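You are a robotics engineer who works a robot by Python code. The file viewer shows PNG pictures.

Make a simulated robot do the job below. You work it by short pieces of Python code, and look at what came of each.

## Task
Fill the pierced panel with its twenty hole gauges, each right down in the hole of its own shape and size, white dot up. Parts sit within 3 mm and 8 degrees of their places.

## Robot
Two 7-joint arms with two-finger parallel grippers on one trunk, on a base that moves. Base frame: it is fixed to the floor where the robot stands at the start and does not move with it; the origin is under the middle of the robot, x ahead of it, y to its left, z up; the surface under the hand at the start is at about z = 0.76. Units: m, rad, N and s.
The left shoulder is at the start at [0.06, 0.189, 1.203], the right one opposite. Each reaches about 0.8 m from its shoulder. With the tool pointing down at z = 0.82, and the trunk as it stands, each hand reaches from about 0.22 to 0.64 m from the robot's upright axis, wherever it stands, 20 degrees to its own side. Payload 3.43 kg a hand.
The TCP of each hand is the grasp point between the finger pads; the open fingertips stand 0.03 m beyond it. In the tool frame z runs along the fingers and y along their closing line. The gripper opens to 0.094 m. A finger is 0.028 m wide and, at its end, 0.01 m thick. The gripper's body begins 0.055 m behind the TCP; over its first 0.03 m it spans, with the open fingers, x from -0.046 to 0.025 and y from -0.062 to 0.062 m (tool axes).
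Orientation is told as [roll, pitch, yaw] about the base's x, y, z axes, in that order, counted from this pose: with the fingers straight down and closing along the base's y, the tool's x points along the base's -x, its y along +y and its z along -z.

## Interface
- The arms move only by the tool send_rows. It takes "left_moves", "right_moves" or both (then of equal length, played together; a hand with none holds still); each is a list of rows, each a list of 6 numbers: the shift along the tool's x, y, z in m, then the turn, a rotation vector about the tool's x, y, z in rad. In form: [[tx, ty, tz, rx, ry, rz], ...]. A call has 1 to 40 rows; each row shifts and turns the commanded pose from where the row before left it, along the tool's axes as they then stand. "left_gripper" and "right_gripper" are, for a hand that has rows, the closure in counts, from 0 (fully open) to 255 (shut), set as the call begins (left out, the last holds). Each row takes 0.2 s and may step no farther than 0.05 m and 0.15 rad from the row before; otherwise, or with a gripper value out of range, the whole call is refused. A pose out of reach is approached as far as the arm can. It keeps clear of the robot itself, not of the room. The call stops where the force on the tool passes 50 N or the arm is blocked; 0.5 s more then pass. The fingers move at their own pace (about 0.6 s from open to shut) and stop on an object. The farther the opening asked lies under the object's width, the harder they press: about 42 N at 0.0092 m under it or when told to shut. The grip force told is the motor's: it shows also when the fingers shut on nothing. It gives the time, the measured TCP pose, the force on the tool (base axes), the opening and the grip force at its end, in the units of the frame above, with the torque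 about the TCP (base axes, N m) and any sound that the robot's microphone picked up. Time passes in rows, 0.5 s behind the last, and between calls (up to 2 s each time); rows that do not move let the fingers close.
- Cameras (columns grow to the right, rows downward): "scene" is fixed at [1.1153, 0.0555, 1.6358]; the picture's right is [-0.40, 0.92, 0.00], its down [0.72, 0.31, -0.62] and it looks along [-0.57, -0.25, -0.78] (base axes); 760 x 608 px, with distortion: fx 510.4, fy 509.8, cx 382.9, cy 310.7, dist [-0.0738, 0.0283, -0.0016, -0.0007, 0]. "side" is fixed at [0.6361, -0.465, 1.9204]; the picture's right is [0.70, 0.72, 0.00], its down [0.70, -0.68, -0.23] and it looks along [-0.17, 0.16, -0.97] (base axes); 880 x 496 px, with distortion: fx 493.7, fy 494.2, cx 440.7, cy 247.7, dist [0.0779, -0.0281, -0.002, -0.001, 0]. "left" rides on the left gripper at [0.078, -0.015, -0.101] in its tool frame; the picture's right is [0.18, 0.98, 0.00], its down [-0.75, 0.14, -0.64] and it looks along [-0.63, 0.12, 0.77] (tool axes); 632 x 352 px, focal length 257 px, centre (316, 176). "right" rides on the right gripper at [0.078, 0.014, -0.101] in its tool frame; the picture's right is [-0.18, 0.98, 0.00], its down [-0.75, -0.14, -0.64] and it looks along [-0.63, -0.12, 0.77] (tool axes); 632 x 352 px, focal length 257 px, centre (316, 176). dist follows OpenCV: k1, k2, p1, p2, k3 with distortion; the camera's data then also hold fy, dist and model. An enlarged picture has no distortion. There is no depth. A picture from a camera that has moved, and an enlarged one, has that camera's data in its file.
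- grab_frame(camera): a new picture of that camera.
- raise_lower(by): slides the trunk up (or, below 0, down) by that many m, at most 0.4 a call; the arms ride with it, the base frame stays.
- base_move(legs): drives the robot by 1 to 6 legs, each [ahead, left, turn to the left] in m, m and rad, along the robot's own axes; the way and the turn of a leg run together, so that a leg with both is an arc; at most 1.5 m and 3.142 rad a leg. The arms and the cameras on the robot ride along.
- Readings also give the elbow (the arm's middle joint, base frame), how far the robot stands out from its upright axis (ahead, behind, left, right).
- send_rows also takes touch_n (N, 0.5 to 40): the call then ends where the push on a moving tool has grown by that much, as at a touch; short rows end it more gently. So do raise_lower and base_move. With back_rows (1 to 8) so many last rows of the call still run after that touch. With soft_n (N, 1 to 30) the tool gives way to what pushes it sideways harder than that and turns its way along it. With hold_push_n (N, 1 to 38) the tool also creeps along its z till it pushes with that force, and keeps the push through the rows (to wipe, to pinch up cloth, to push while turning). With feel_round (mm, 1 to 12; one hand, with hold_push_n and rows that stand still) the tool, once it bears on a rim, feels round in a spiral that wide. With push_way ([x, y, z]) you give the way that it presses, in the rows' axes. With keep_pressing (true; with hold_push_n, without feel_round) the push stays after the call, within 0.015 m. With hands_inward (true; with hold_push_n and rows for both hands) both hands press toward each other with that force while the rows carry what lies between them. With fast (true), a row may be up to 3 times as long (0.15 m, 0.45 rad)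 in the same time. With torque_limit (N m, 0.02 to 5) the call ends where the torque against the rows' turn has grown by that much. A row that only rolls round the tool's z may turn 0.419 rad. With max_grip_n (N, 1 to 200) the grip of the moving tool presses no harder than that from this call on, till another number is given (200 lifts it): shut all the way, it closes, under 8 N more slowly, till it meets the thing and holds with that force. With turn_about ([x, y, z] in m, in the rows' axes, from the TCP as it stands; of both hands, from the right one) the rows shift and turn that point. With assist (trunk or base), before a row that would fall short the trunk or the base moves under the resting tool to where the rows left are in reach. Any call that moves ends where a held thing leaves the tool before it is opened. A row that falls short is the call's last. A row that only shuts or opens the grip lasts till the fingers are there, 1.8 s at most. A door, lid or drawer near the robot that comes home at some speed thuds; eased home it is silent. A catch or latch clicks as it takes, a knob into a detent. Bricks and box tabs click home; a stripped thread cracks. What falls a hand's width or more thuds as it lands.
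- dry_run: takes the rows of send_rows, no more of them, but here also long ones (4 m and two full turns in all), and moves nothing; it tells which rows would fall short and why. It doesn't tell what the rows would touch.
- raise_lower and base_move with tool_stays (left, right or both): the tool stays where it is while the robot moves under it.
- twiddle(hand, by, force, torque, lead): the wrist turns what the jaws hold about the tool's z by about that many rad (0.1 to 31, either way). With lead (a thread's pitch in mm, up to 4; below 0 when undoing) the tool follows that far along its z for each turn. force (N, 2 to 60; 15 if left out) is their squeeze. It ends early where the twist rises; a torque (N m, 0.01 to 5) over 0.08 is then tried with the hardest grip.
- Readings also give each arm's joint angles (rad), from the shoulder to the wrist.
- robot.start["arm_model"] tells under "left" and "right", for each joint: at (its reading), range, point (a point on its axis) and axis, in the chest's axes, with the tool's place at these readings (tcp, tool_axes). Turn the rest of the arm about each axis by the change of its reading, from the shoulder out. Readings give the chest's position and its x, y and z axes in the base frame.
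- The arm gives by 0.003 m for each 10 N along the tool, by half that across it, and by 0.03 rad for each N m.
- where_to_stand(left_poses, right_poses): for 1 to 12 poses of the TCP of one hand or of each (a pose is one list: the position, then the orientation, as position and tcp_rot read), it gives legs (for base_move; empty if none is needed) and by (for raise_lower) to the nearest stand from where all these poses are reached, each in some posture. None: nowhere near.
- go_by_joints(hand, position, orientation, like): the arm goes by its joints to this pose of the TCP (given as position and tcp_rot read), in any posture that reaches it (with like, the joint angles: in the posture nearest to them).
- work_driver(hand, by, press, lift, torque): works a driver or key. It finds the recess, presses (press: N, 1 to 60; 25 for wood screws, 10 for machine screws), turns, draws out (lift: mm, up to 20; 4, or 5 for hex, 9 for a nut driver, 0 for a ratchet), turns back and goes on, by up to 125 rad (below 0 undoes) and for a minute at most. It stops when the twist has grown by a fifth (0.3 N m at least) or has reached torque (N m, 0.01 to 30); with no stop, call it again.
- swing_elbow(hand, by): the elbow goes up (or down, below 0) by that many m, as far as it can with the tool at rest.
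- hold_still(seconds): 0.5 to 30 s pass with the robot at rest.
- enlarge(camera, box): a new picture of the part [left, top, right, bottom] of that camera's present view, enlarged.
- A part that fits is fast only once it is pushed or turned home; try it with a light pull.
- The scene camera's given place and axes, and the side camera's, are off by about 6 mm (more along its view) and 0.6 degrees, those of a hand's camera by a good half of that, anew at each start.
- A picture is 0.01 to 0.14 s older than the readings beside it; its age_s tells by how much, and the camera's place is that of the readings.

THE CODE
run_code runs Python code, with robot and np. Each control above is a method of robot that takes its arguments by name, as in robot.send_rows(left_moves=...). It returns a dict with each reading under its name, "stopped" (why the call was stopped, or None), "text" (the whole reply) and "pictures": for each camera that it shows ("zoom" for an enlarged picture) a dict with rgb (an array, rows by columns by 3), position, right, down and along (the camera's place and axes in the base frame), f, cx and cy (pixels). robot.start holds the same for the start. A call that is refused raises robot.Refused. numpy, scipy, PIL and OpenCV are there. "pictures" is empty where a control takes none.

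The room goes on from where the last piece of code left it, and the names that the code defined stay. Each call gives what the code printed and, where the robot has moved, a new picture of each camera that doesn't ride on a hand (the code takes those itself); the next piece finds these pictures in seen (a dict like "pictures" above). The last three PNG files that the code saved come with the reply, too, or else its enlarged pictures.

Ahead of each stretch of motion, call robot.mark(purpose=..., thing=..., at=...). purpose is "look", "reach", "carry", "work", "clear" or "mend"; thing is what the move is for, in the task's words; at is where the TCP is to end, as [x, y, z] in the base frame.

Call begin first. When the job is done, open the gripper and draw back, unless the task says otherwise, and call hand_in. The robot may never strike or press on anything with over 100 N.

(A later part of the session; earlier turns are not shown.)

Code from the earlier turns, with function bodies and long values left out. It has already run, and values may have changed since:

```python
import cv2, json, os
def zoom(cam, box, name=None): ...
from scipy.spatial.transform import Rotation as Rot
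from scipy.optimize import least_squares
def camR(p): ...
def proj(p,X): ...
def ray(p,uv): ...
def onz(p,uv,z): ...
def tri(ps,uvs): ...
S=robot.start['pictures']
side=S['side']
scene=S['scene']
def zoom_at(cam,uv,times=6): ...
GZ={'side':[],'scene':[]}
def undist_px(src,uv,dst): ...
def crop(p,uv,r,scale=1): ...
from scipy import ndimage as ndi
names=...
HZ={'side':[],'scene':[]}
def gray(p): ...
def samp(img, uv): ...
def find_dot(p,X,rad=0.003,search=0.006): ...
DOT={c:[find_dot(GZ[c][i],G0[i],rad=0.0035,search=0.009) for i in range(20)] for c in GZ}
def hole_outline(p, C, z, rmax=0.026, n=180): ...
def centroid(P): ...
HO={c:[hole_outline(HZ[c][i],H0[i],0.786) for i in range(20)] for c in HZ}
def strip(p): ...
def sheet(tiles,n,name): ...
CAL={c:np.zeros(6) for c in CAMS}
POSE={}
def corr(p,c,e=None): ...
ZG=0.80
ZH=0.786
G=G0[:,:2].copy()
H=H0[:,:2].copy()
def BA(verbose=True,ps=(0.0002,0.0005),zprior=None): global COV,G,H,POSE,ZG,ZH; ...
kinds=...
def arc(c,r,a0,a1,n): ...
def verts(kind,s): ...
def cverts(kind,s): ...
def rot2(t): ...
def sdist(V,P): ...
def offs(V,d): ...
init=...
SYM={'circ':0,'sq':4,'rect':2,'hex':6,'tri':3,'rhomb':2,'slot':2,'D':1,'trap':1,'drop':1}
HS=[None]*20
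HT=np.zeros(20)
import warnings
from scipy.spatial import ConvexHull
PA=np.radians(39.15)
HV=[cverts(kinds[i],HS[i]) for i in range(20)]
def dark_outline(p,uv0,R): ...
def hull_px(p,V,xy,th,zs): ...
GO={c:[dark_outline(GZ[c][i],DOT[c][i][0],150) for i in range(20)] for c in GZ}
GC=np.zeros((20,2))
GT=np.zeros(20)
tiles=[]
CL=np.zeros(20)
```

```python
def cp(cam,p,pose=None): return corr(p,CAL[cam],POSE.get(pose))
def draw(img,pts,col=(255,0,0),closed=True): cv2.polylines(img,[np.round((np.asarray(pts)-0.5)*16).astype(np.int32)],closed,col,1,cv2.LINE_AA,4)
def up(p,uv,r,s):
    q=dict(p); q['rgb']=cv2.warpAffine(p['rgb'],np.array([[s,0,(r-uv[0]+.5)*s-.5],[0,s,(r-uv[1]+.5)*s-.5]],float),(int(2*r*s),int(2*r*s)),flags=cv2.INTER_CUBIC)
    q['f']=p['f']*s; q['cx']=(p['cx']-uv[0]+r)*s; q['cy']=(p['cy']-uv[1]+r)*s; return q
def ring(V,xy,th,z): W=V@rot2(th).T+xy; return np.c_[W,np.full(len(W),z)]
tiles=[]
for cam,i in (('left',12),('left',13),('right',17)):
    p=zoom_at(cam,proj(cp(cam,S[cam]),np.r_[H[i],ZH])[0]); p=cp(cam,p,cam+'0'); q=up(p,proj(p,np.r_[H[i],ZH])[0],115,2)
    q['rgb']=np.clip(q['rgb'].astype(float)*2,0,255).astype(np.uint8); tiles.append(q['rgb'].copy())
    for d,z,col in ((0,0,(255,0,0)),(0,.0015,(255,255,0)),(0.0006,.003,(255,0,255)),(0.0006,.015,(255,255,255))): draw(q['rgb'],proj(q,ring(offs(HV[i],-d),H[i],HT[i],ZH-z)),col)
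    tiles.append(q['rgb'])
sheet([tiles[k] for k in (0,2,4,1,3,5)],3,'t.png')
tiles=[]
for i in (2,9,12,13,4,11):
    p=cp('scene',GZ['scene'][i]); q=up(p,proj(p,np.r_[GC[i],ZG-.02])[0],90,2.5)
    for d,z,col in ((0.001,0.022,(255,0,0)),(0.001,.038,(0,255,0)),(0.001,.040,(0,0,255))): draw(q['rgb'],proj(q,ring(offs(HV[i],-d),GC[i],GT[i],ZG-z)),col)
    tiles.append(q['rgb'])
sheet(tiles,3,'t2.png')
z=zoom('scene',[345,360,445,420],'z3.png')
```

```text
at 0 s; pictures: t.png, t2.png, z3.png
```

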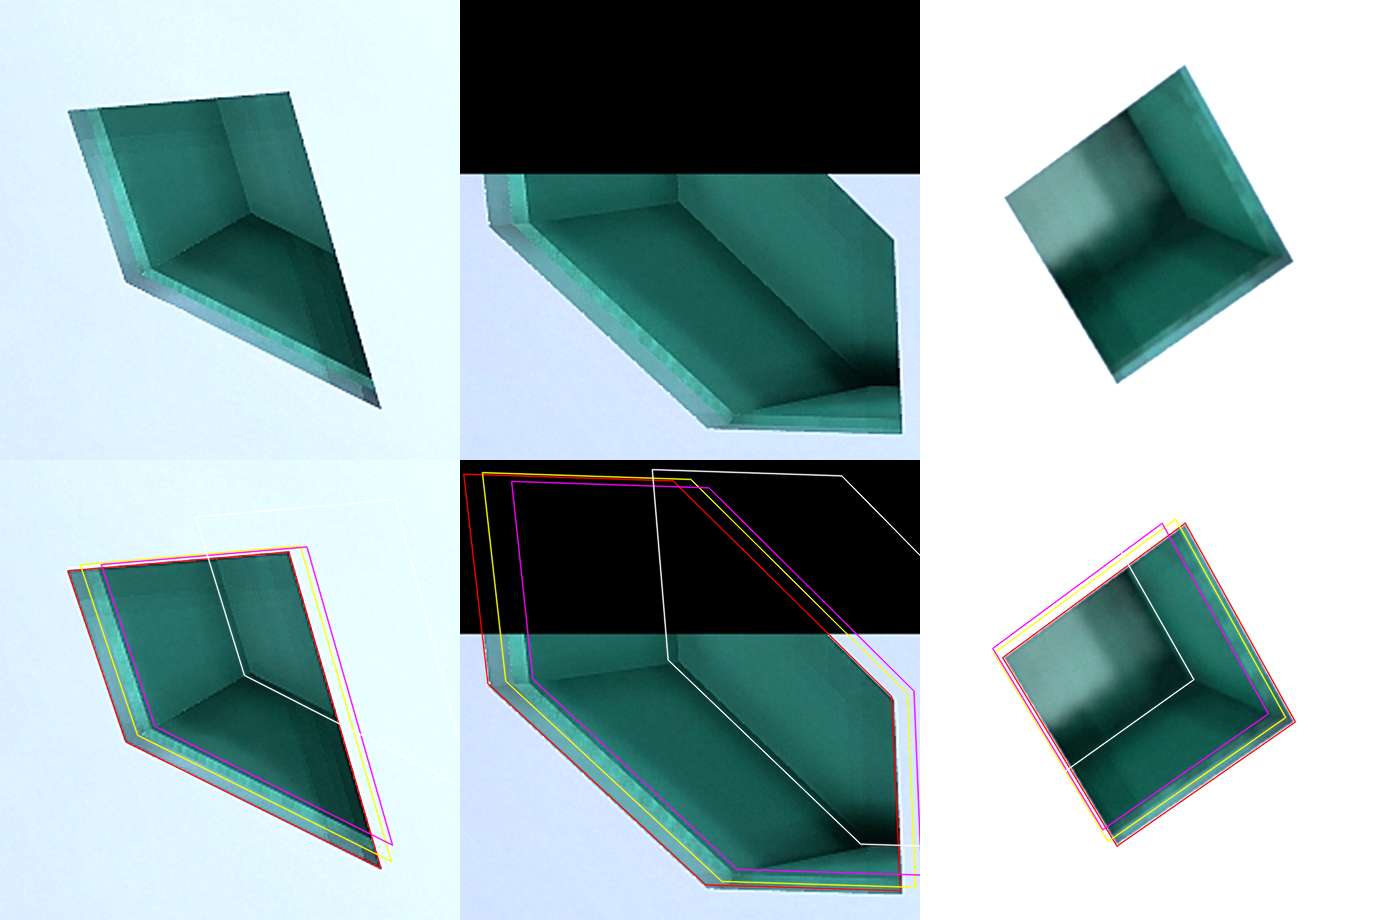

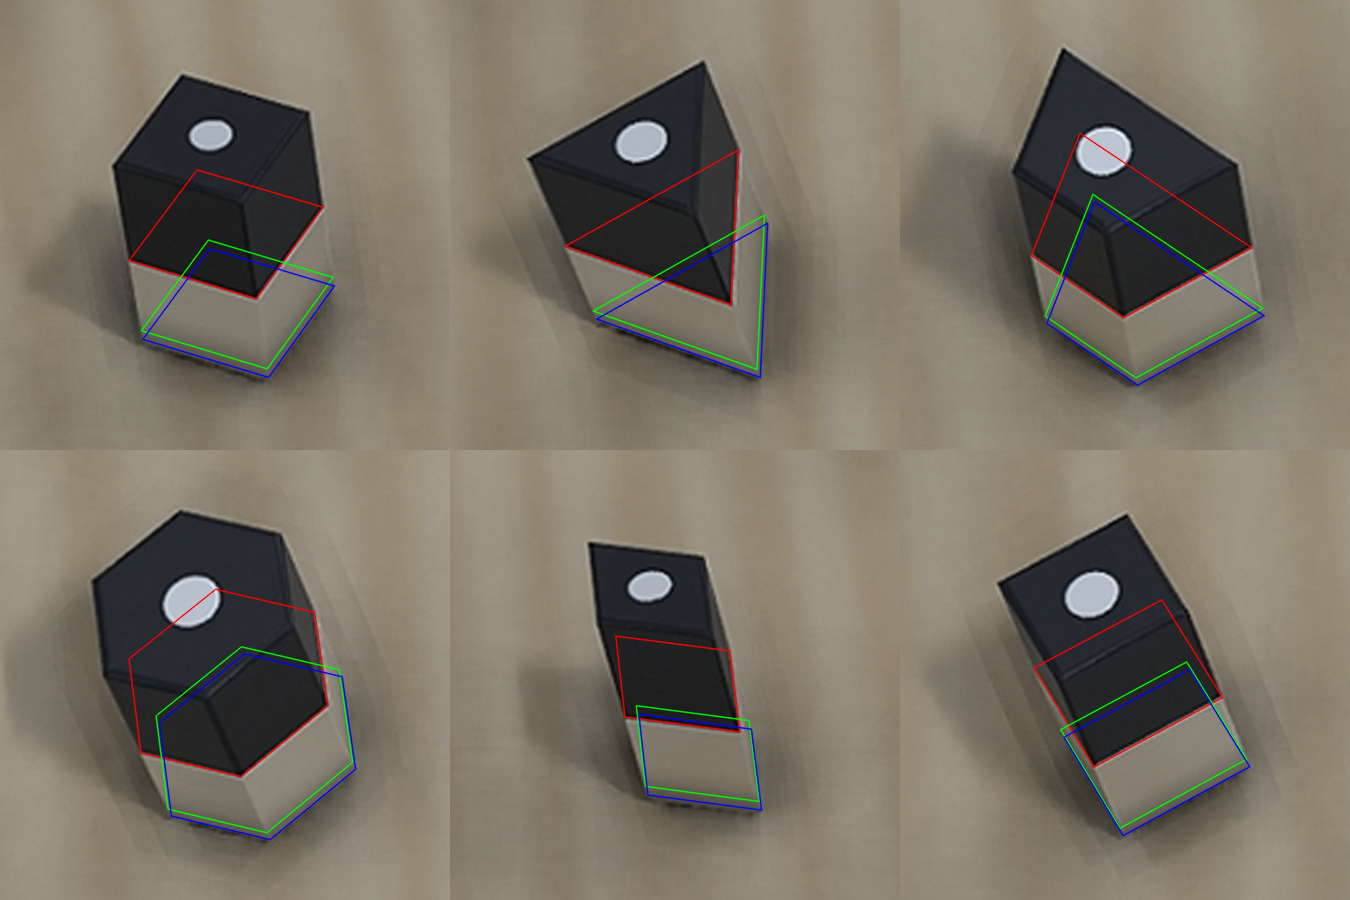

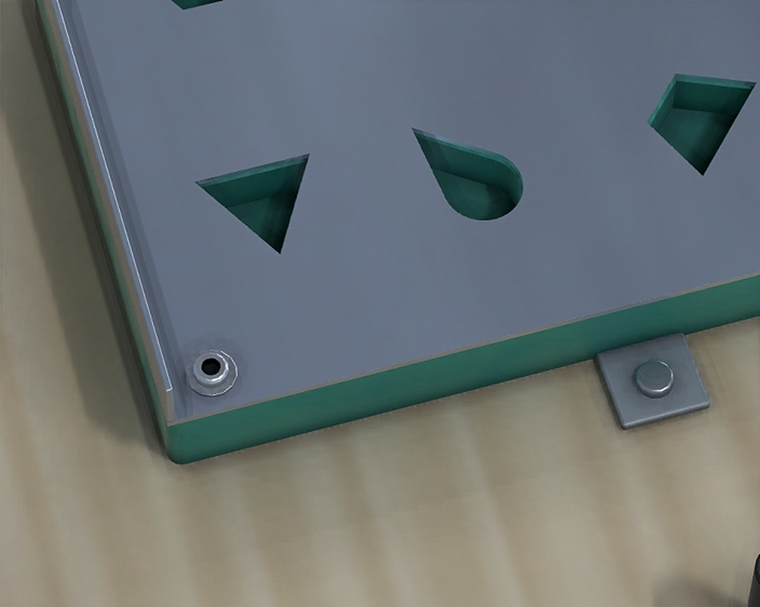

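```python
TA=PA-np.pi/2; RT=rot2(TA)
def toT(P): P=np.atleast_2d(P).astype(float).copy(); P[:,:2]=P[:,:2]@RT; return P
def frT(P): P=np.atleast_2d(P).astype(float).copy(); P[:,:2]=P[:,:2]@RT.T; return P
sc=cp('scene',scene); sd_=cp('side',side)
print('table',toT(onz(sd_,[(692,191),(240,404),(693,461),(330,155)],ZG-.04)).round(3))
for i in range(20): print(i,names[i],'G',toT(GC[i])[0].round(3),round(np.degrees(GT[i]-TA),1),' H',toT(H[i])[0].round(3),round(np.degrees(HT[i]-TA),1))
for nm,a,b in [('pipe tip',(420,441),(168,327)),('pipe clamp',(413,461),(143,294))]:
    X,e=tri([sd_,sc],[a,b]); print(nm,toT(X).round(3),np.round(e,1))
zoom('side',[300,0,540,200],'z1.png'); zoom('scene',[420,0,760,450],'z2.png'); z=zoom('side',[220,350,740,496],'z3.png')
```

```text
table [[ 0.278  0.753  0.761]
 [ 0.891 -0.239  0.761]
 [ 0.892  0.751  0.761]
 [ 0.281 -0.141  0.761]]
0 sq_s G [ 0.575 -0.164] 78.2  H [0.415 0.177] 45.0
1 D_s G [ 0.657 -0.153] 74.9  H [0.415 0.249] 120.0
2 sq_l G [ 0.583 -0.033] 51.2  H [0.532 0.264] 30.0
3 slot_s G [ 0.658 -0.042] 58.7  H [0.415 0.327] 270.0
4 rhomb G [ 0.726 -0.064] 120.6  H [0.478 0.253] 180.0
5 D_l G [ 0.798 -0.079] 101.4  H [0.471 0.187] 405.0
6 drop G [ 0.856 -0.104] 290.7  H [0.477 0.409] 300.0
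7 slot_long G [0.795 0.108] 88.0  H [0.475 0.327] 90.0
8 circ_ms G [0.849 0.123] 50.8  H [0.533 0.114] 50.8
9 tri G [0.8   0.218] 112.1  H [0.531 0.4  ] 90.0
10 rect_s G [0.704 0.302] 61.5  H [0.358 0.116] 120.0
11 sq_m G [0.78 0.32] 108.9  H [0.478 0.112] 90.0
12 trap G [0.647 0.391] 308.2  H [0.414 0.408] 225.0
13 hex_l G [0.783 0.414] 90.1  H [0.361 0.336] 90.0
14 circ_l G [0.754 0.5  ] 50.8  H [0.531 0.175] 50.8
15 circ_m G [0.668 0.566] 50.8  H [0.417 0.116] 50.8
16 hex_s G [0.862 0.55 ] 94.2  H [0.53  0.329] 60.0
17 rect_l G [0.845 0.61 ] 59.8  H [0.36  0.255] 90.0
18 slot_wide G [0.389 0.541] 68.0  H [0.359 0.189] 120.0
19 circ_s G [0.442 0.543] 50.8  H [0.361 0.401] 50.8
pipe tip [[0.925 0.169 0.794]] [2.4 2.4]
pipe clamp [[0.942 0.162 0.898]] [0.4 0.4]
at 0 s; pictures: z1.png, z2.png, z3.png
```

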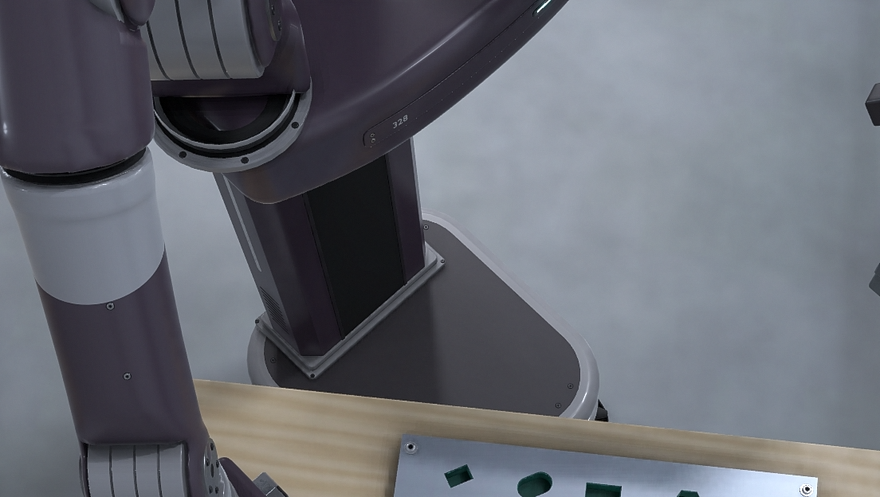

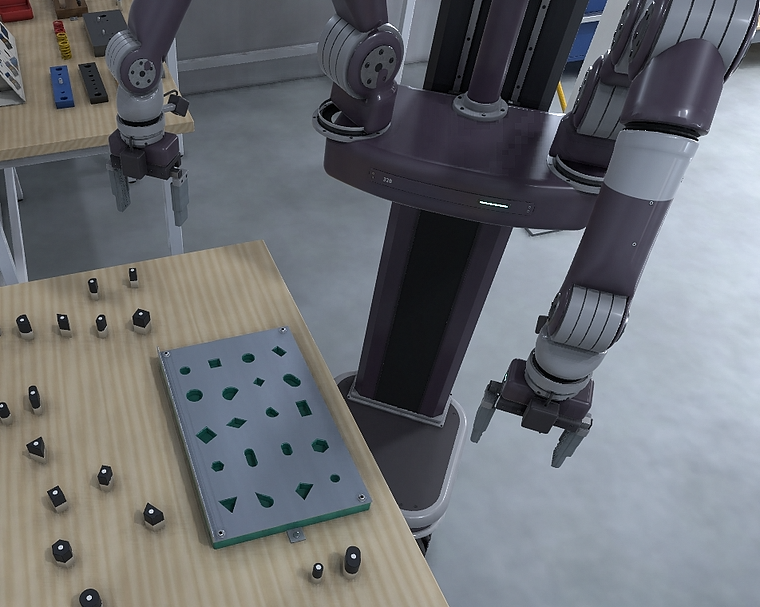

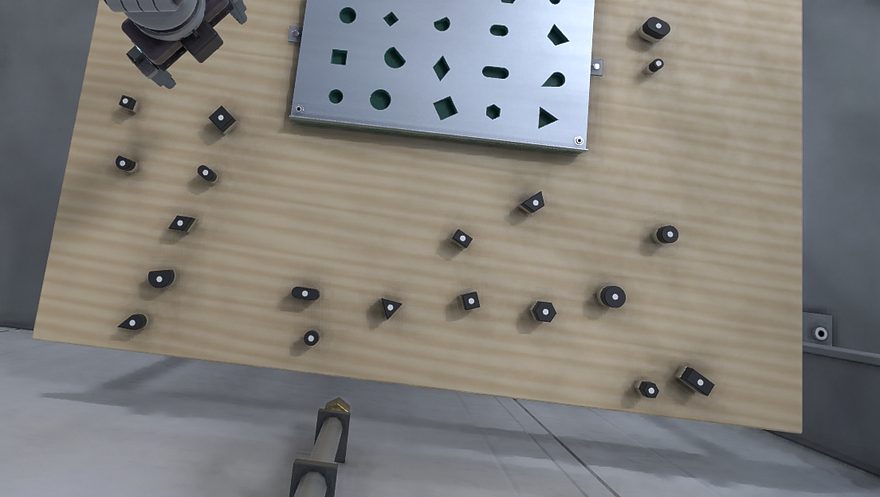

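```python
import time
zs=cp('side',zoom('side',[390,420,460,496],'z1.png')); zc=cp('scene',zoom('scene',[110,260,210,350],'z2.png'))
za=cp('side',zoom('side',[300,0,540,200])); zb=cp('scene',zoom('scene',[420,0,760,450]))
for nm,a,b in [('col plate R',(313,377),(349,398)),('col plate L',(443,262),(444,426)),('chest led',(543,8),(493,204)),('328',(400,122),(387,181))]:
    X,e=tri([za,zb],[a,b]); print(nm,X.round(3),np.round(e,1))
R0=np.diag([-1.,1,-1])
def Ryaw(y): return Rot.from_rotvec([0,0,y]).as_matrix()@R0
def Rread(rpy): return Rot.from_euler('xyz',rpy).as_matrix()@R0
def rows_between(P0,Rm0,poses):
    rows=[]; P,Rm=np.array(P0,float),Rm0
    for Q,Rq in poses:
        rows.append(list(Rm.T@(np.array(Q)-P))+list(Rot.from_matrix(Rm.T@Rq).as_rotvec())); P,Rm=np.array(Q,float),Rq
    return [[float(v) for v in r] for r in rows]
P0=robot.start['right_position']
for tgt in [(0.22,0,0.813),(0.18,0,0.813),(0.14,0,0.813),(0.2,-0.19,0.813),(0.15,-0.19,0.813),(0.6,-0.19,0.813),(0.62,-0.19,0.813),(0.64,-0.19,0.813),(0.61,-0.19,0.875),(0.23,0.27,0.813),(0.23,0.15,0.813)]:
    t=time.time(); r=robot.dry_run(right_moves=rows_between(P0,Ryaw(0),[((tgt[0],tgt[1],0.875),Ryaw(0)),(tgt,Ryaw(0))])); print(tgt,r['text'],round(time.time()-t,2))
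```

```text
col plate R [-0.091 -0.127  0.246] [0.4 0.2]
col plate L [-0.093  0.134  0.247] [2.1 1.2]
chest led [0.148 0.065 1.05 ] [7.2 3.8]
328 [ 0.15  -0.097  1.056] [0.6 0.3]
(0.22, 0, 0.813) right hand would fall short: row 1, 2 (row 1: the arm would meet the robot's body; short by 0.209 m and 0.0 rad; another posture of the arm reaches the last pose; with assist the robot looks for a place from which the rows are in reach) 1.24
(0.18, 0, 0.813) right hand would fall short: row 1, 2 (row 1: the arm would meet the robot's body; short by 0.278 m and 0.0 rad; the last pose is in reach with the trunk moved by -0.25 m; with assist the robot looks for a place from which the rows are in reach) 1.16
(0.14, 0, 0.813) right hand would fall short: row 1, 2 (row 1: the arm would meet the robot's body; short by 0.298 m and 0.0 rad; the last pose is in reach with the trunk moved by -0.35 m; with assist the robot looks for a place from which the rows are in reach) 1.18
(0.2, -0.19, 0.813) right hand would fall short: row 1, 2 (row 1: the arm would meet the robot's body; short by 0.091 m and 0.0 rad; another posture of the arm reaches the last pose; with assist the robot looks for a place from which the rows are in reach) 0.72
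(0.15, -0.19, 0.813) right hand would fall short: row 1, 2 (row 1: the arm would meet the robot's body; short by 0.099 m and 0.0 rad; the last pose is in reach with the trunk moved by 0.1 m; with assist the robot looks for a place from which the rows are in reach) 0.6
(0.6, -0.19, 0.813) every row is in reach 0.22
(0.62, -0.19, 0.813) every row is in reach 0.27
(0.64, -0.19, 0.813) right hand would fall short: row 1, 2 (row 1: joint 6 at its end (1 is at the shoulder); short by 0.022 m and 0.0 rad; no clear posture reaches the last pose from here; it does with the base 0.1 m ahead and 0.0 to the left; it does with the tool turned by [0.0, -0.524, 0.0] rad about the base axes; with assist the robot looks for a place from which the rows are in reach) 0.9
(0.61, -0.19, 0.875) every row is in reach 0.29
(0.23, 0.27, 0.813) right hand would fall short: row 1, 2 (row 1: the arm would meet the robot's body; short by 0.295 m and 0.0 rad; another posture of the arm reaches the last pose; with assist the robot looks for a place from which the rows are in reach) 1.49
(0.23, 0.15, 0.813) right hand would fall short: row 1, 2 (row 1: the arm would meet the robot's body; short by 0.243 m and 0.0 rad; another posture of the arm reaches the last pose; with assist the robot looks for a place from which the rows are in reach) 1.07
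at 0 s; pictures: scene, side, z1.png, z2.png
```

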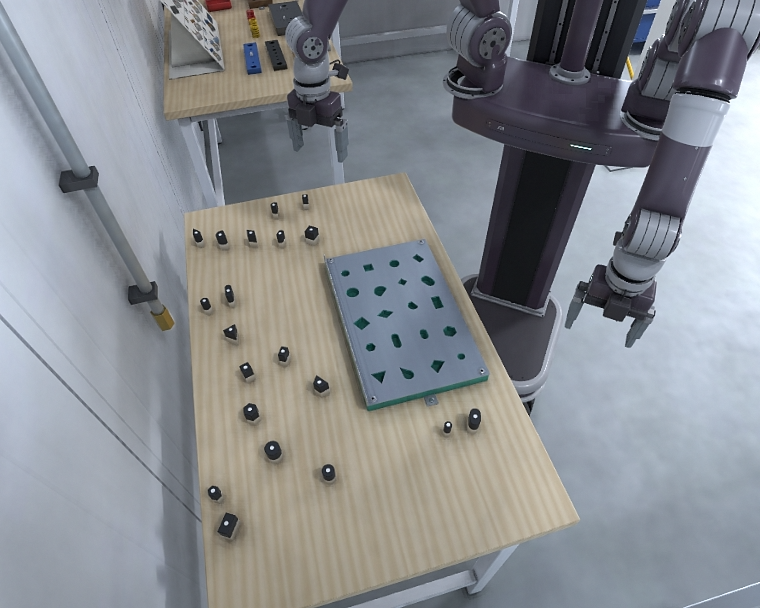

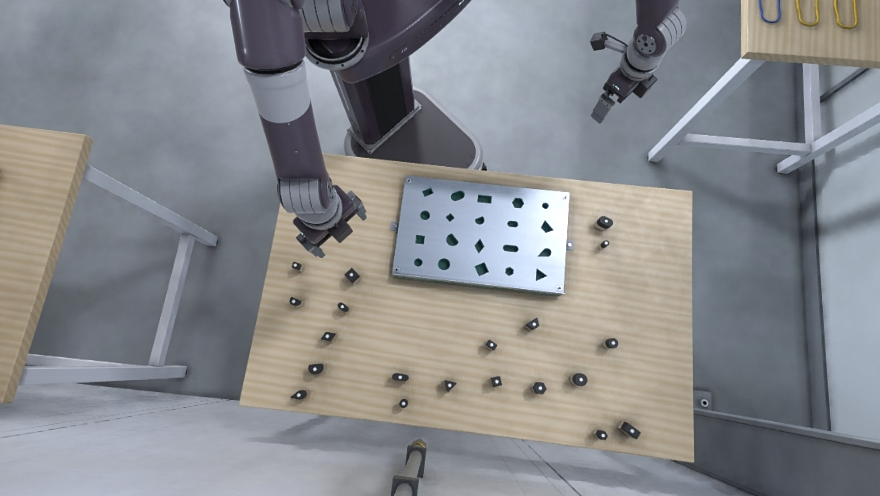

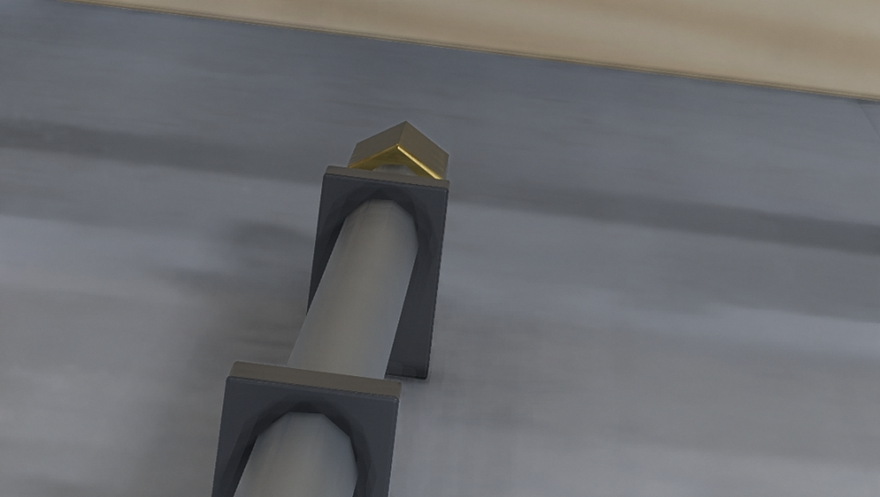

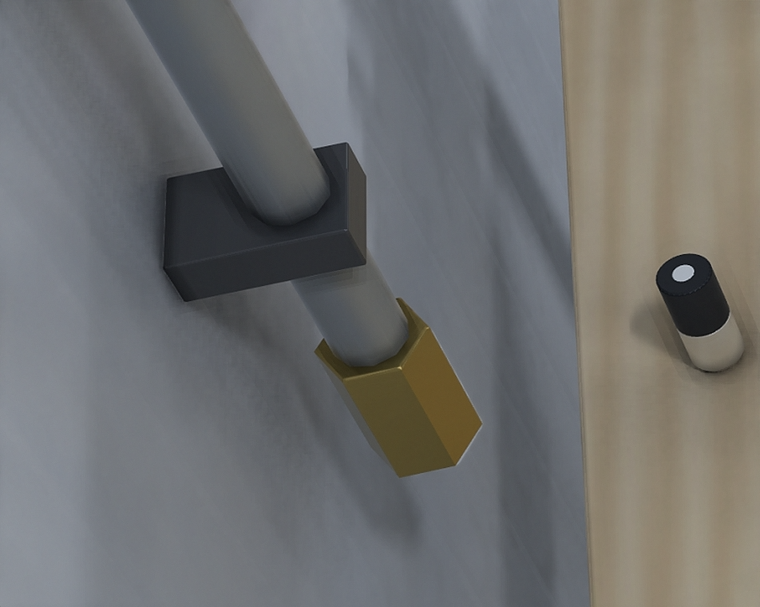

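```python
for nm,a,b in [('clamp R',(326,174),(347,143)),('clamp L',(449,188),(348,230)),('wall',(427,377),(163,268)),('nut',(406,122),(482,424))]:
    X,e=tri([zs,zc],[a,b]); print(nm,toT(X).round(3),np.round(e,1))
import re
def near_limit(y,yaw,z=0.813,hand='right'):
    P0=robot.start[hand+'_position']; sg=-1 if hand=='right' else 1
    xs=np.arange(0.40,0.05,-0.01)
    poses=[((0.45,sg*0.3,0.90),Ryaw(0)),((0.41,y,z),Ryaw(yaw))]+[((x,y,z),Ryaw(yaw)) for x in xs]
    t=robot.dry_run(**{hand+'_moves':rows_between(P0,Ryaw(0),poses)})['text']
    m=re.search(r'fall short: rows? (\d+)',t)
    if not m: return 'all'
    k=int(m.group(1)); why=re.search(r'\(row \d+: ([^;]*)',t).group(1)
    return (round(poses[k-2][0][0],2) if k>2 else None,why[:40])
for y in (-0.45,-0.38,-0.3,-0.2,-0.1,0,0.05,0.1):
    print(y,[near_limit(y,np.radians(a)) for a in (0,90)],near_limit(y,0,0.875))
```

```text
clamp R [[0.915 0.15  0.914]] [0.4 0.4]
clamp L [[0.915 0.185 0.914]] [0.3 0.3]
wall [[0.965 0.185 0.914]] [1.3 1.3]
nut [[0.914 0.167 0.799]] [0.2 0.2]
-0.45 ['all', 'all'] all
-0.38 ['all', 'all'] all
-0.3 ['all', (np.float64(0.08), 'joint 7 at its end (1 is at the shoulder')] all
-0.2 [(np.float64(0.2), "the arm would meet the robot's body"), (np.float64(0.2), "the arm would meet the robot's body")] (np.float64(0.2), "the arm would meet the robot's body")
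-0.1 [(np.float64(0.2), "the arm would meet the robot's body"), (np.float64(0.2), "the arm would meet the robot's body")] (np.float64(0.2), "the arm would meet the robot's body")
0 [(np.float64(0.2), "the arm would meet the robot's body"), (np.float64(0.2), "the arm would meet the robot's body")] (np.float64(0.2), "the arm would meet the robot's body")
0.05 [(np.float64(0.2), "the arm would meet the robot's body"), (np.float64(0.2), "the arm would meet the robot's body")] (np.float64(0.2), "the arm would meet the robot's body")
0.1 [(np.float64(0.2), "the arm would meet the robot's body"), (np.float64(0.2), "the arm would meet the robot's body")] (np.float64(0.2), "the arm would meet the robot's body")
at 0 s; pictures: scene, side
```

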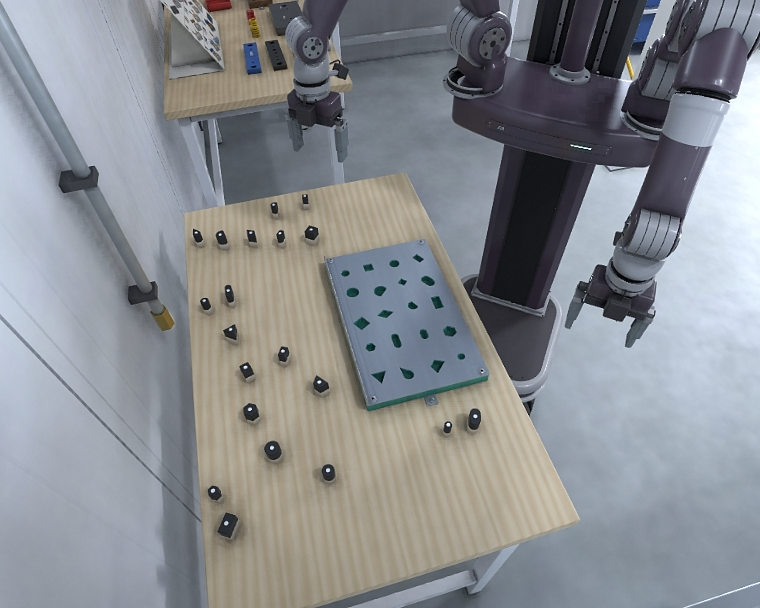

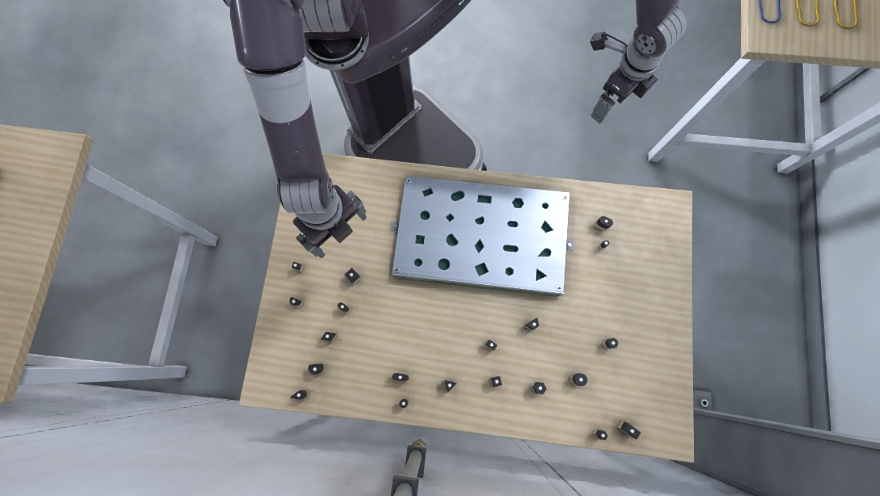

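```python
GTt=toT(GC); HTt=toT(H)
def margin(st,P,hand):
    # st (n,3), P (m,2) -> (n,m) margin in m
    d=P[None]-st[:,None,:2]; c,s=np.cos(st[:,2])[:,None],np.sin(st[:,2])[:,None]
    x=d[...,0]*c+d[...,1]*s; y=-d[...,0]*s+d[...,1]*c
    if hand=='right': y=-y
    far=0.565-np.hypot(x-0.058,y-0.189); near=np.maximum(x-0.2,np.minimum(y-0.32,x+0.0)); cross=y+0.2
    return np.minimum(np.minimum(far,near),cross)
ST=np.array([(x,y,np.radians(h)) for x in np.arange(0.0,0.34,0.01) for y in np.arange(0.0,0.52,0.02) for h in range(-45,50,5)])
col=ST[:,0]-0.09*np.cos(ST[:,2])+0.135*np.abs(np.sin(ST[:,2])); ST=ST[col<0.24]
s0=np.array([[0,0,-TA]])
def sets(st,mg):
    g={h:margin(st,GTt,h)>mg for h in ('left','right')}; hh={h:margin(st,HTt,h)>mg for h in ('left','right')}
    w=1<<np.arange(20)
    return [(a*w).sum(1) for a in (g['left'],hh['left'],g['right'],hh['right'])]
def bits(v): return [i for i in range(20) if v>>i&1]
for mg in (0.02,0.015,0.01,0.005):
    gl,hl,gr,hr=sets(ST,mg); a=sets(s0,mg); done0=int((a[0]&a[1])[0]|(a[2]&a[3])[0]); full=(gl&hl)|(gr&hr); ALL=(1<<20)-1
    sol=[]
    pc=np.array([bin(i).count('1') for i in range(1<<10)])
    for j in np.where(np.array([len(bits(int(f|done0))) for f in full])>=9)[0]:
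        rem=ALL&~(done0|full[j]|full); n=pc[rem&1023]+pc[rem>>10]
        for k in np.where(n<=2)[0]:
            r=bits(int(rem[k])); L=int(gl[j]&hl[k]); Rr=int(gr[j]&hr[k])
            ok=(len(r)==0) or (len(r)==1 and (L|Rr)>>r[0]&1) or (len(r)==2 and ((L>>r[0]&1 and Rr>>r[1]&1) or (L>>r[1]&1 and Rr>>r[0]&1)))
            if ok: sol.append((j,k,r))
    print(mg,bits(done0),len(sol))
    for j,k,r in sol[:8]: print('  ',ST[j].round(2),ST[k].round(2),r)
```

```text
0.02 [0, 1, 2, 3, 4] 9655
   [0.15 0.08 0.79] [ 0.15  0.44 -0.79] []
   [0.15 0.08 0.79] [ 0.15  0.46 -0.79] []
   [0.15 0.08 0.79] [ 0.15  0.48 -0.79] []
   [0.15 0.08 0.79] [ 0.15  0.5  -0.79] []
   [0.15 0.08 0.79] [ 0.16  0.44 -0.7 ] []
   [0.15 0.08 0.79] [ 0.16  0.46 -0.79] []
   [0.15 0.08 0.79] [ 0.16  0.46 -0.7 ] []
   [0.15 0.08 0.79] [ 0.16  0.48 -0.79] []
0.015 [0, 1, 2, 3, 4] 22714
   [ 0.14  0.4  -0.79] [0.15 0.06 0.79] [13]
   [ 0.14  0.4  -0.79] [0.15 0.08 0.79] [13]
   [ 0.14  0.4  -0.79] [0.15 0.1  0.7 ] [13]
   [ 0.14  0.4  -0.79] [0.16 0.04 0.79] [13]
   [ 0.14  0.4  -0.79] [0.16 0.06 0.7 ] [13]
   [ 0.14  0.4  -0.79] [0.16 0.06 0.79] [13]
   [ 0.14  0.4  -0.79] [0.16 0.08 0.7 ] [13]
   [ 0.14  0.4  -0.79] [0.16 0.08 0.79] [13]
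0.01 [0, 1, 2, 3, 4] 38436
   [0.14 0.08 0.79] [ 0.14  0.42 -0.79] []
   [0.14 0.08 0.79] [ 0.14  0.44 -0.79] []
   [0.14 0.08 0.79] [ 0.14  0.46 -0.79] []
   [0.14 0.08 0.79] [ 0.14  0.48 -0.79] []
   [0.14 0.08 0.79] [ 0.14  0.5  -0.79] []
   [0.14 0.08 0.79] [ 0.15  0.42 -0.7 ] []
   [0.14 0.08 0.79] [ 0.15  0.44 -0.79] []
   [0.14 0.08 0.79] [ 0.15  0.44 -0.7 ] []
0.005 [0, 1, 2, 3, 4] 71495
   [ 0.13  0.4  -0.79] [0.14 0.06 0.79] []
   [ 0.13  0.4  -0.79] [0.14 0.08 0.79] []
   [ 0.13  0.4  -0.79] [0.14 0.1  0.7 ] []
   [ 0.13  0.4  -0.79] [0.14 0.1  0.79] []
   [ 0.13  0.4  -0.79] [0.15 0.02 0.79] [12]
   [ 0.13  0.4  -0.79] [0.15 0.04 0.79] []
   [ 0.13  0.4  -0.79] [0.15 0.06 0.7 ] []
   [ 0.13  0.4  -0.79] [0.15 0.06 0.79] []
at 0 s; pictures: none, as the robot has not moved
```

```python
def margin(st,P,hand):
    d=P[None]-st[:,None,:2]; c,s=np.cos(st[:,2])[:,None],np.sin(st[:,2])[:,None]
    x=d[...,0]*c+d[...,1]*s; y=-d[...,0]*s+d[...,1]*c
    if hand=='right': y=-y
    far=0.565-np.hypot(x-0.058,y-0.189); near=np.maximum(x-0.2,np.minimum(y-0.32,x+0.0)); cross=y+0.12
    return np.minimum(np.minimum(far,near),cross)
ST=np.array([(x,y,np.radians(h)) for x in np.arange(0.08,0.31,0.01) for y in np.arange(-0.04,0.58,0.02) for h in list(range(-60,65,5))+[-np.degrees(TA)]])
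col=ST[:,0]-0.09*np.cos(ST[:,2])+0.135*np.abs(np.sin(ST[:,2])); ST=ST[col<0.245]
def M(st): return {h:np.minimum(margin(st,GTt,h),margin(st,HTt,h)) for h in ('left','right')}
m=M(ST); mm=np.maximum(m['left'],m['right']); m0=M(s0); m0=np.maximum(m0['left'],m0['right'])[0]
res=[]
A=np.where(mm[:,6]>0.02)[0]
for j in A:
    v=np.maximum(np.maximum(mm[j],m0),mm).min(1)
    cost=np.linalg.norm(ST[j,:2])+np.linalg.norm(ST[:,:2]-ST[j,:2],axis=1)+0.25*(abs(ST[j,2]+TA)+np.abs(ST[:,2]-ST[j,2]))
    for mg in (0.02,0.03,0.04,0.05):
        ok=np.where(v>mg)[0]
        if len(ok): k=ok[np.argmin(cost[ok])]; res.append((mg,cost[k],v[k],j,k))
for mg in (0.02,0.03,0.04,0.05):
    for r in sorted([r for r in res if r[0]==mg])[:3]:
        j,k=r[3:]; print(mg,round(r[1],2),round(r[2],3),ST[j,:2].round(2),np.degrees(ST[j,2]).round(),ST[k,:2].round(2),np.degrees(ST[k,2]).round())
        for s in (j,k): print('     ',{h:[i for i in range(20) if m[h][s,i]>mg] for h in m})
```

```text
0.02 0.94 0.02 [0.14 0.08] 50.0 [0.15 0.44] -45.0
      {'left': [18, 19], 'right': [0, 1, 2, 3, 4, 5, 6, 7, 8, 9, 12]}
      {'left': [10, 11, 13, 14, 15, 16, 17], 'right': []}
0.02 0.94 0.021 [0.14 0.08] 51.0 [0.15 0.44] -45.0
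      {'left': [19], 'right': [0, 1, 2, 3, 4, 5, 6, 7, 8, 9, 12, 18]}
      {'left': [10, 11, 13, 14, 15, 16, 17], 'right': []}
0.02 0.95 0.023 [0.15 0.08] 45.0 [0.15 0.44] -45.0
      {'left': [18, 19], 'right': [0, 1, 2, 3, 4, 5, 6, 7, 8, 9, 12]}
      {'left': [10, 11, 13, 14, 15, 16, 17], 'right': []}
0.03 1.0 0.031 [0.15 0.06] 51.0 [0.15 0.46] -50.0
      {'left': [18, 19], 'right': [0, 1, 2, 3, 4, 5, 6, 7, 8, 9, 12]}
      {'left': [10, 11, 13, 14, 15, 16, 17], 'right': []}
0.03 1.03 0.031 [0.16 0.04] 50.0 [0.15 0.46] -50.0
      {'left': [18, 19], 'right': [0, 1, 2, 3, 4, 5, 6, 7, 8, 9, 12]}
      {'left': [10, 11, 13, 14, 15, 16, 17], 'right': []}
0.03 1.03 0.031 [0.16 0.04] 51.0 [0.15 0.46] -50.0
      {'left': [18, 19], 'right': [0, 1, 2, 3, 4, 5, 6, 7, 8, 9, 12]}
      {'left': [10, 11, 13, 14, 15, 16, 17], 'right': []}
0.04 1.14 0.041 [0.18 0.02] 50.0 [0.15 0.52] -55.0
      {'left': [18, 19], 'right': [0, 1, 3, 4, 5, 6, 7, 8, 9]}
      {'left': [10, 11, 12, 13, 14, 15, 16, 17], 'right': []}
0.04 1.14 0.041 [0.18 0.02] 51.0 [0.15 0.52] -55.0
      {'left': [18, 19], 'right': [0, 1, 3, 4, 5, 6, 7, 8, 9]}
      {'left': [10, 11, 12, 13, 14, 15, 16, 17], 'right': []}
0.04 1.17 0.041 [0.19 0.  ] 50.0 [0.15 0.52] -55.0
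      {'left': [18, 19], 'right': [0, 1, 3, 4, 5, 6, 7, 8, 9]}
      {'left': [10, 11, 12, 13, 14, 15, 16, 17], 'right': []}
at 0 s; pictures: none, as the robot has not moved
```

```python
zl=cp('left',zoom('left',[230,50,340,180],'z1.png'),'left0'); zc=cp('scene',zoom('scene',[430,520,560,608],'z2.png'))
zb=cp('scene',zoom('scene',[440,260,600,430],'z3.png'))
lf=cp('left',S['left'],'left0')
print('leg foot',toT(onz(lf,[(294,71),(305,74),(301,68)],0)).round(3), toT(onz(sc,[(470,592),(480,596)],0)).round(3))
print('base rim', onz(za,[(598,385),(560,320),(430,213),(248,350)],0.22).round(3), 'caster',onz(za,[(608,410)],0.06).round(3))
print('other tables',toT(onz(sd_,[(741,55),(91,137),(12,402)],0.76)).round(2), toT(onz(sd_,[(651,160),(215,243)],0)).round(2))
```

```text
leg foot [[0.358 0.685 0.   ]
 [0.325 0.716 0.   ]
 [0.327 0.688 0.   ]] [[0.358 0.719 0.   ]
 [0.334 0.737 0.   ]]
base rim [[ 0.198  0.165  0.22 ]
 [ 0.087  0.199  0.22 ]
 [-0.175  0.183  0.22 ]
 [-0.2   -0.162  0.22 ]] caster [[0.198 0.205 0.06 ]]
other tables [[-0.1   0.87  0.76]
 [ 0.31 -0.73  0.76]
 [ 0.94 -0.72  0.76]] [[-0.16  0.95  0.  ]
 [ 0.39 -0.75  0.  ]]
at 0 s; pictures: z1.png, z2.png, z3.png
```

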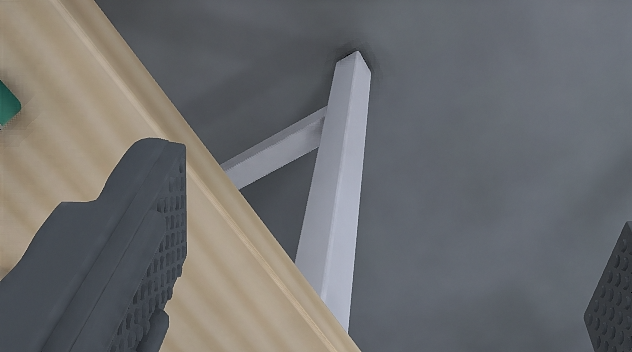

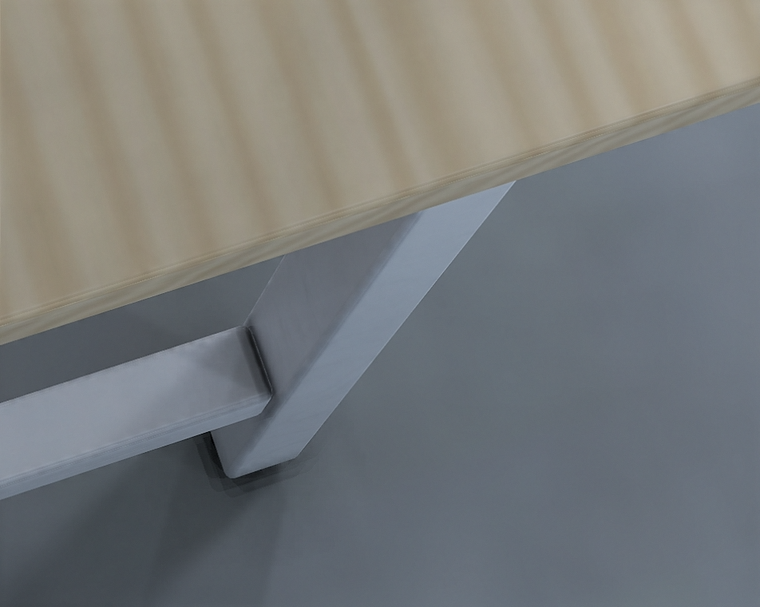

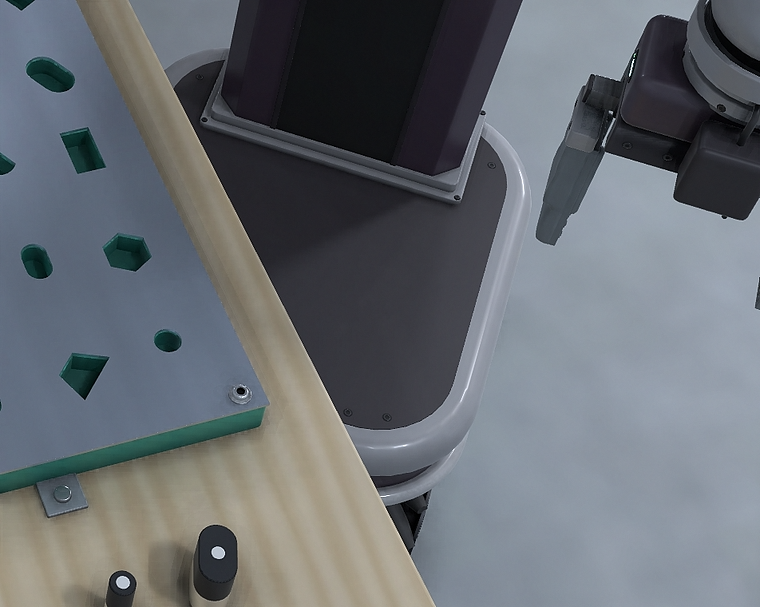

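```python
zc=cp('scene',zoom('scene',[345,360,445,420]))
print('lip base',toT(onz(zc,[(172,422)],ZH)).round(4),'lip top',[toT(onz(zc,[(171,390)],z)).round(4) for z in (ZH+.01,ZH+.015,ZH+.02)])
GV=[offs(HV[i],-0.001) for i in range(20)]
def wrap(a): return (a+np.pi)%(2*np.pi)-np.pi
def grips(i):
    k=kinds[i]; V=GV[i]
    if k=='sq': ph=[0,90,180,270]
    elif k in('rect','slot','D','trap'): ph=[90,270]
    elif k=='hex': ph=list(range(30,390,60))
    elif k=='tri': ph=list(range(0,360,60))
    elif k=='drop': ph=[90,270]
    elif k=='circ': ph=list(range(0,360,10))
    elif k=='rhomb': a=np.degrees(np.arctan2(HS[i][0],HS[i][1])); ph=[a,180-a,180+a,-a]
    out=[]
    for f in np.radians(ph):
        n=np.array([np.cos(f),np.sin(f)]); s=V@n; c=n*(s.max()+s.min())/2
        if k=='drop': c=c+np.array([V[:,0].min()+(s.max()-s.min())/2+0.002,0])
        out.append((f,s.max()-s.min(),c))
    return out
def dense(V,st=0.002):
    return np.vstack([np.linspace(a,b,max(2,int(np.linalg.norm(b-a)/st)+1))[:-1] for a,b in zip(V,np.roll(V,-1,0))])
GD=[dense(V) for V in GV]
def box_d(P,x0,x1,y0,y1): return np.hypot(np.maximum(np.maximum(x0-P[:,0],P[:,0]-x1),0),np.maximum(np.maximum(y0-P[:,1],P[:,1]-y1),0))
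def fing_clear(xy,yaw,op,pts):
    L=(pts-xy)@rot2(yaw); L[:,1]=np.abs(L[:,1]); return box_d(L,-.014,.014,op/2,op/2+.012).min()
LIP=frT(np.c_[np.full(200,0.562),np.linspace(0.07,0.45,200)])
WALL=frT(np.vstack([np.c_[np.full(300,0.965),np.linspace(-.4,.9,300)],dense(np.array([[.913,.148],[.965,.148],[.965,.187],[.913,.187]]))]))
def body_clear(xy,yaw):
    L=(WALL-xy)@rot2(yaw)   # here +x is away from the camera
    return min(box_d(L,-.03,.05,-.07,.07).min(),np.hypot(L[:,0]+.085,L[:,1]).min()-.045,np.hypot(L[:,0],L[:,1]).min()-.05)
STAND={'A':(0,0,0),'B':(*frT([0.155,0.06])[0],0.0),'C':(*frT([0.15,0.46])[0],TA-np.radians(50))}
def shoulder(st,hand): x,y,h=STAND[st]; return np.array([x,y])+rot2(h)@[0.058,0.189 if hand=='left' else -0.189]
def az(st,hand,xy): d=xy-shoulder(st,hand); h=STAND[st][2]; return h+wrap(np.arctan2(d[1],d[0])-h)
ORDER=[('A','right',i) for i in (2,0,1,3,4)]+[('B','right',i) for i in (5,6,7,8,9,12)]+[('B','left',i) for i in (18,19)]+[('C','left',i) for i in (10,11,13,14,15,16,17)]
def options(n):
    st,hand,i=ORDER[n]; done=[o[2] for o in ORDER[:n]]; todo=[o[2] for o in ORDER[n+1:]]
    ph=np.vstack([LIP]+[GD[j]@rot2(HT[j]).T+H[j] for j in done]); pg=np.vstack([LIP]+[GD[j]@rot2(GT[j]).T+GC[j] for j in todo])
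    out=[]; sy=SYM[kinds[i]]
    for f,w,c in grips(i):
        xy=GC[i]+rot2(GT[i])@c; a0=az(st,hand,xy); yp=a0+wrap(GT[i]+f-np.pi/2-a0)
        cg=fing_clear(xy,yp,w+.014,pg); cb=body_clear(xy,yp)
        if abs(yp-a0)>2.3 or cg<.004 or cb<.012: continue
        for k in (np.arange(sy)*2*np.pi/sy if sy else np.radians(np.arange(0,360,10))):
            th=HT[i]+k; xh=H[i]+rot2(th)@c; a1=az(st,hand,xh); yh=a1+wrap(th+f-np.pi/2-a1)
            if abs(yh-a1)>2.3: continue
            ch=fing_clear(xh,yh,w+.008,ph)
            if ch<.002: continue
            cost=abs(yh-yp)+0.3*(max(abs(yp-a0)-1.2,0)+max(abs(yh-a1)-1.2,0))+max(.009-ch,0)*200+max(.008-cg,0)*100+max(.03-cb,0)*50
            out.append(dict(i=i,st=st,hand=hand,f=f,w=w,c=c,k=k,yp=yp,yh=yh,cost=cost,cg=cg,cb=cb,ch=ch,rp=yp-a0,rh=yh-a1))
    return out
def plan_all():
    plan={}
    for hand in ('right','left'):
        ns=[n for n in range(20) if ORDER[n][1]==hand]; prev=[(0,0,'A',[])]
        for n in ns:
            cur=[]
            for o in options(n):
                b=min(prev,key=lambda q:q[0]+abs(o['yp']-(q[1]+STAND[o['st']][2]-STAND[q[2]][2])))
                cur.append((b[0]+abs(o['yp']-(b[1]+STAND[o['st']][2]-STAND[b[2]][2]))+o['cost'],o['yh'],o['st'],b[3]+[o]))
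            prev=sorted(cur,key=lambda q:q[0])[:150]
        for o in prev[0][3]: plan[o['i']]=o
    return plan
PLAN=plan_all()
for st,hand,i in ORDER:
    o=PLAN[i]; print(st,hand,i,names[i],'w',round(o['w']*1000,1),'yaw',np.degrees([o['yp'],o['yh']]).round(),'rel',np.degrees([o['rp'],o['rh']]).round(),'clear',np.round(np.array([o['cg'],o['cb'],o['ch']])*1000))
print(STAND)
```

```text
lip base [[0.5698 0.4563 0.7828]] lip top [array([[0.5688, 0.4529, 0.7928]]), array([[0.5694, 0.4556, 0.7978]]), array([[0.5699, 0.4583, 0.8028]])]
A right 2 sq_l w 23.8 yaw [  0. -21.] rel [ 45. -14.] clear [ 33. 296.   4.]
A right 0 sq_s w 13.9 yaw [27. -6.] rel [91. -2.] clear [ 45. 311. 116.]
A right 1 D_s w 15.6 yaw [24. 69.] rel [84. 66.] clear [ 81. 226.  41.]
A right 3 slot_s w 13.9 yaw [ 8. 39.] rel [55. 30.] clear [ 31. 221.  56.]
A right 4 rhomb w 18.3 yaw [37. 96.] rel [87. 99.] clear [ 32. 167.  13.]
B right 5 D_l w 21.6 yaw [51. -6.] rel [109. -11.] clear [18. 91. 26.]
B right 6 drop w 18.8 yaw [60. 69.] rel [120.  48.] clear [188.  33.  57.]
B right 7 slot_long w 13.9 yaw [37. 39.] rel [73. 22.] clear [18. 46. 30.]
B right 8 circ_ms w 17.8 yaw [-30. -40.] rel [  6. -23.] clear [70. 19. 10.]
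B right 9 tri w 23.8 yaw [-29. -51.] rel [ -5. -65.] clear [57. 42. 17.]
B right 12 trap w 17.9 yaw [77. -6.] rel [ 75. -35.] clear [ 55. 209.  26.]
B left 18 slot_wide w 19.8 yaw [  17. -111.] rel [ 25. -54.] clear [ 14. 492.  22.]
B left 19 circ_s w 13.8 yaw [-80. -80.] rel [-68. -58.] clear [136. 445.  18.]
C left 10 rect_s w 13.9 yaw [-169. -111.] rel [-86.  26.] clear [ 41. 169.  35.]
C left 11 sq_m w 18.9 yaw [-122. -141.] rel [-45. -19.] clear [ 61. 102.  21.]
C left 13 hex_l w 23.9 yaw [-81. -81.] rel [-15.  52.] clear [ 48. 104.  27.]
C left 14 circ_l w 26.8 yaw [-80. -70.] rel [-24.  42.] clear [ 75. 133.   9.]
C left 15 circ_m w 21.8 yaw [-70. -70.] rel [-24.  59.] clear [124. 227.  21.]
C left 16 hex_s w 16.9 yaw [-77. -51.] rel [-27.  46.] clear [20. 28. 18.]
C left 17 rect_l w 16.9 yaw [-171. -141.] rel [-128.   -6.] clear [300.  32.  20.]
{'A': (0, 0, 0), 'B': (np.float64(0.1443894278849876), np.float64(-0.08232067246473368), 0.0), 'C': (np.float64(0.4514309611766345), np.float64(0.1740979244308786), np.float64(-1.7601645506362813))}
at 0 s; pictures: 176_zoom.png
```

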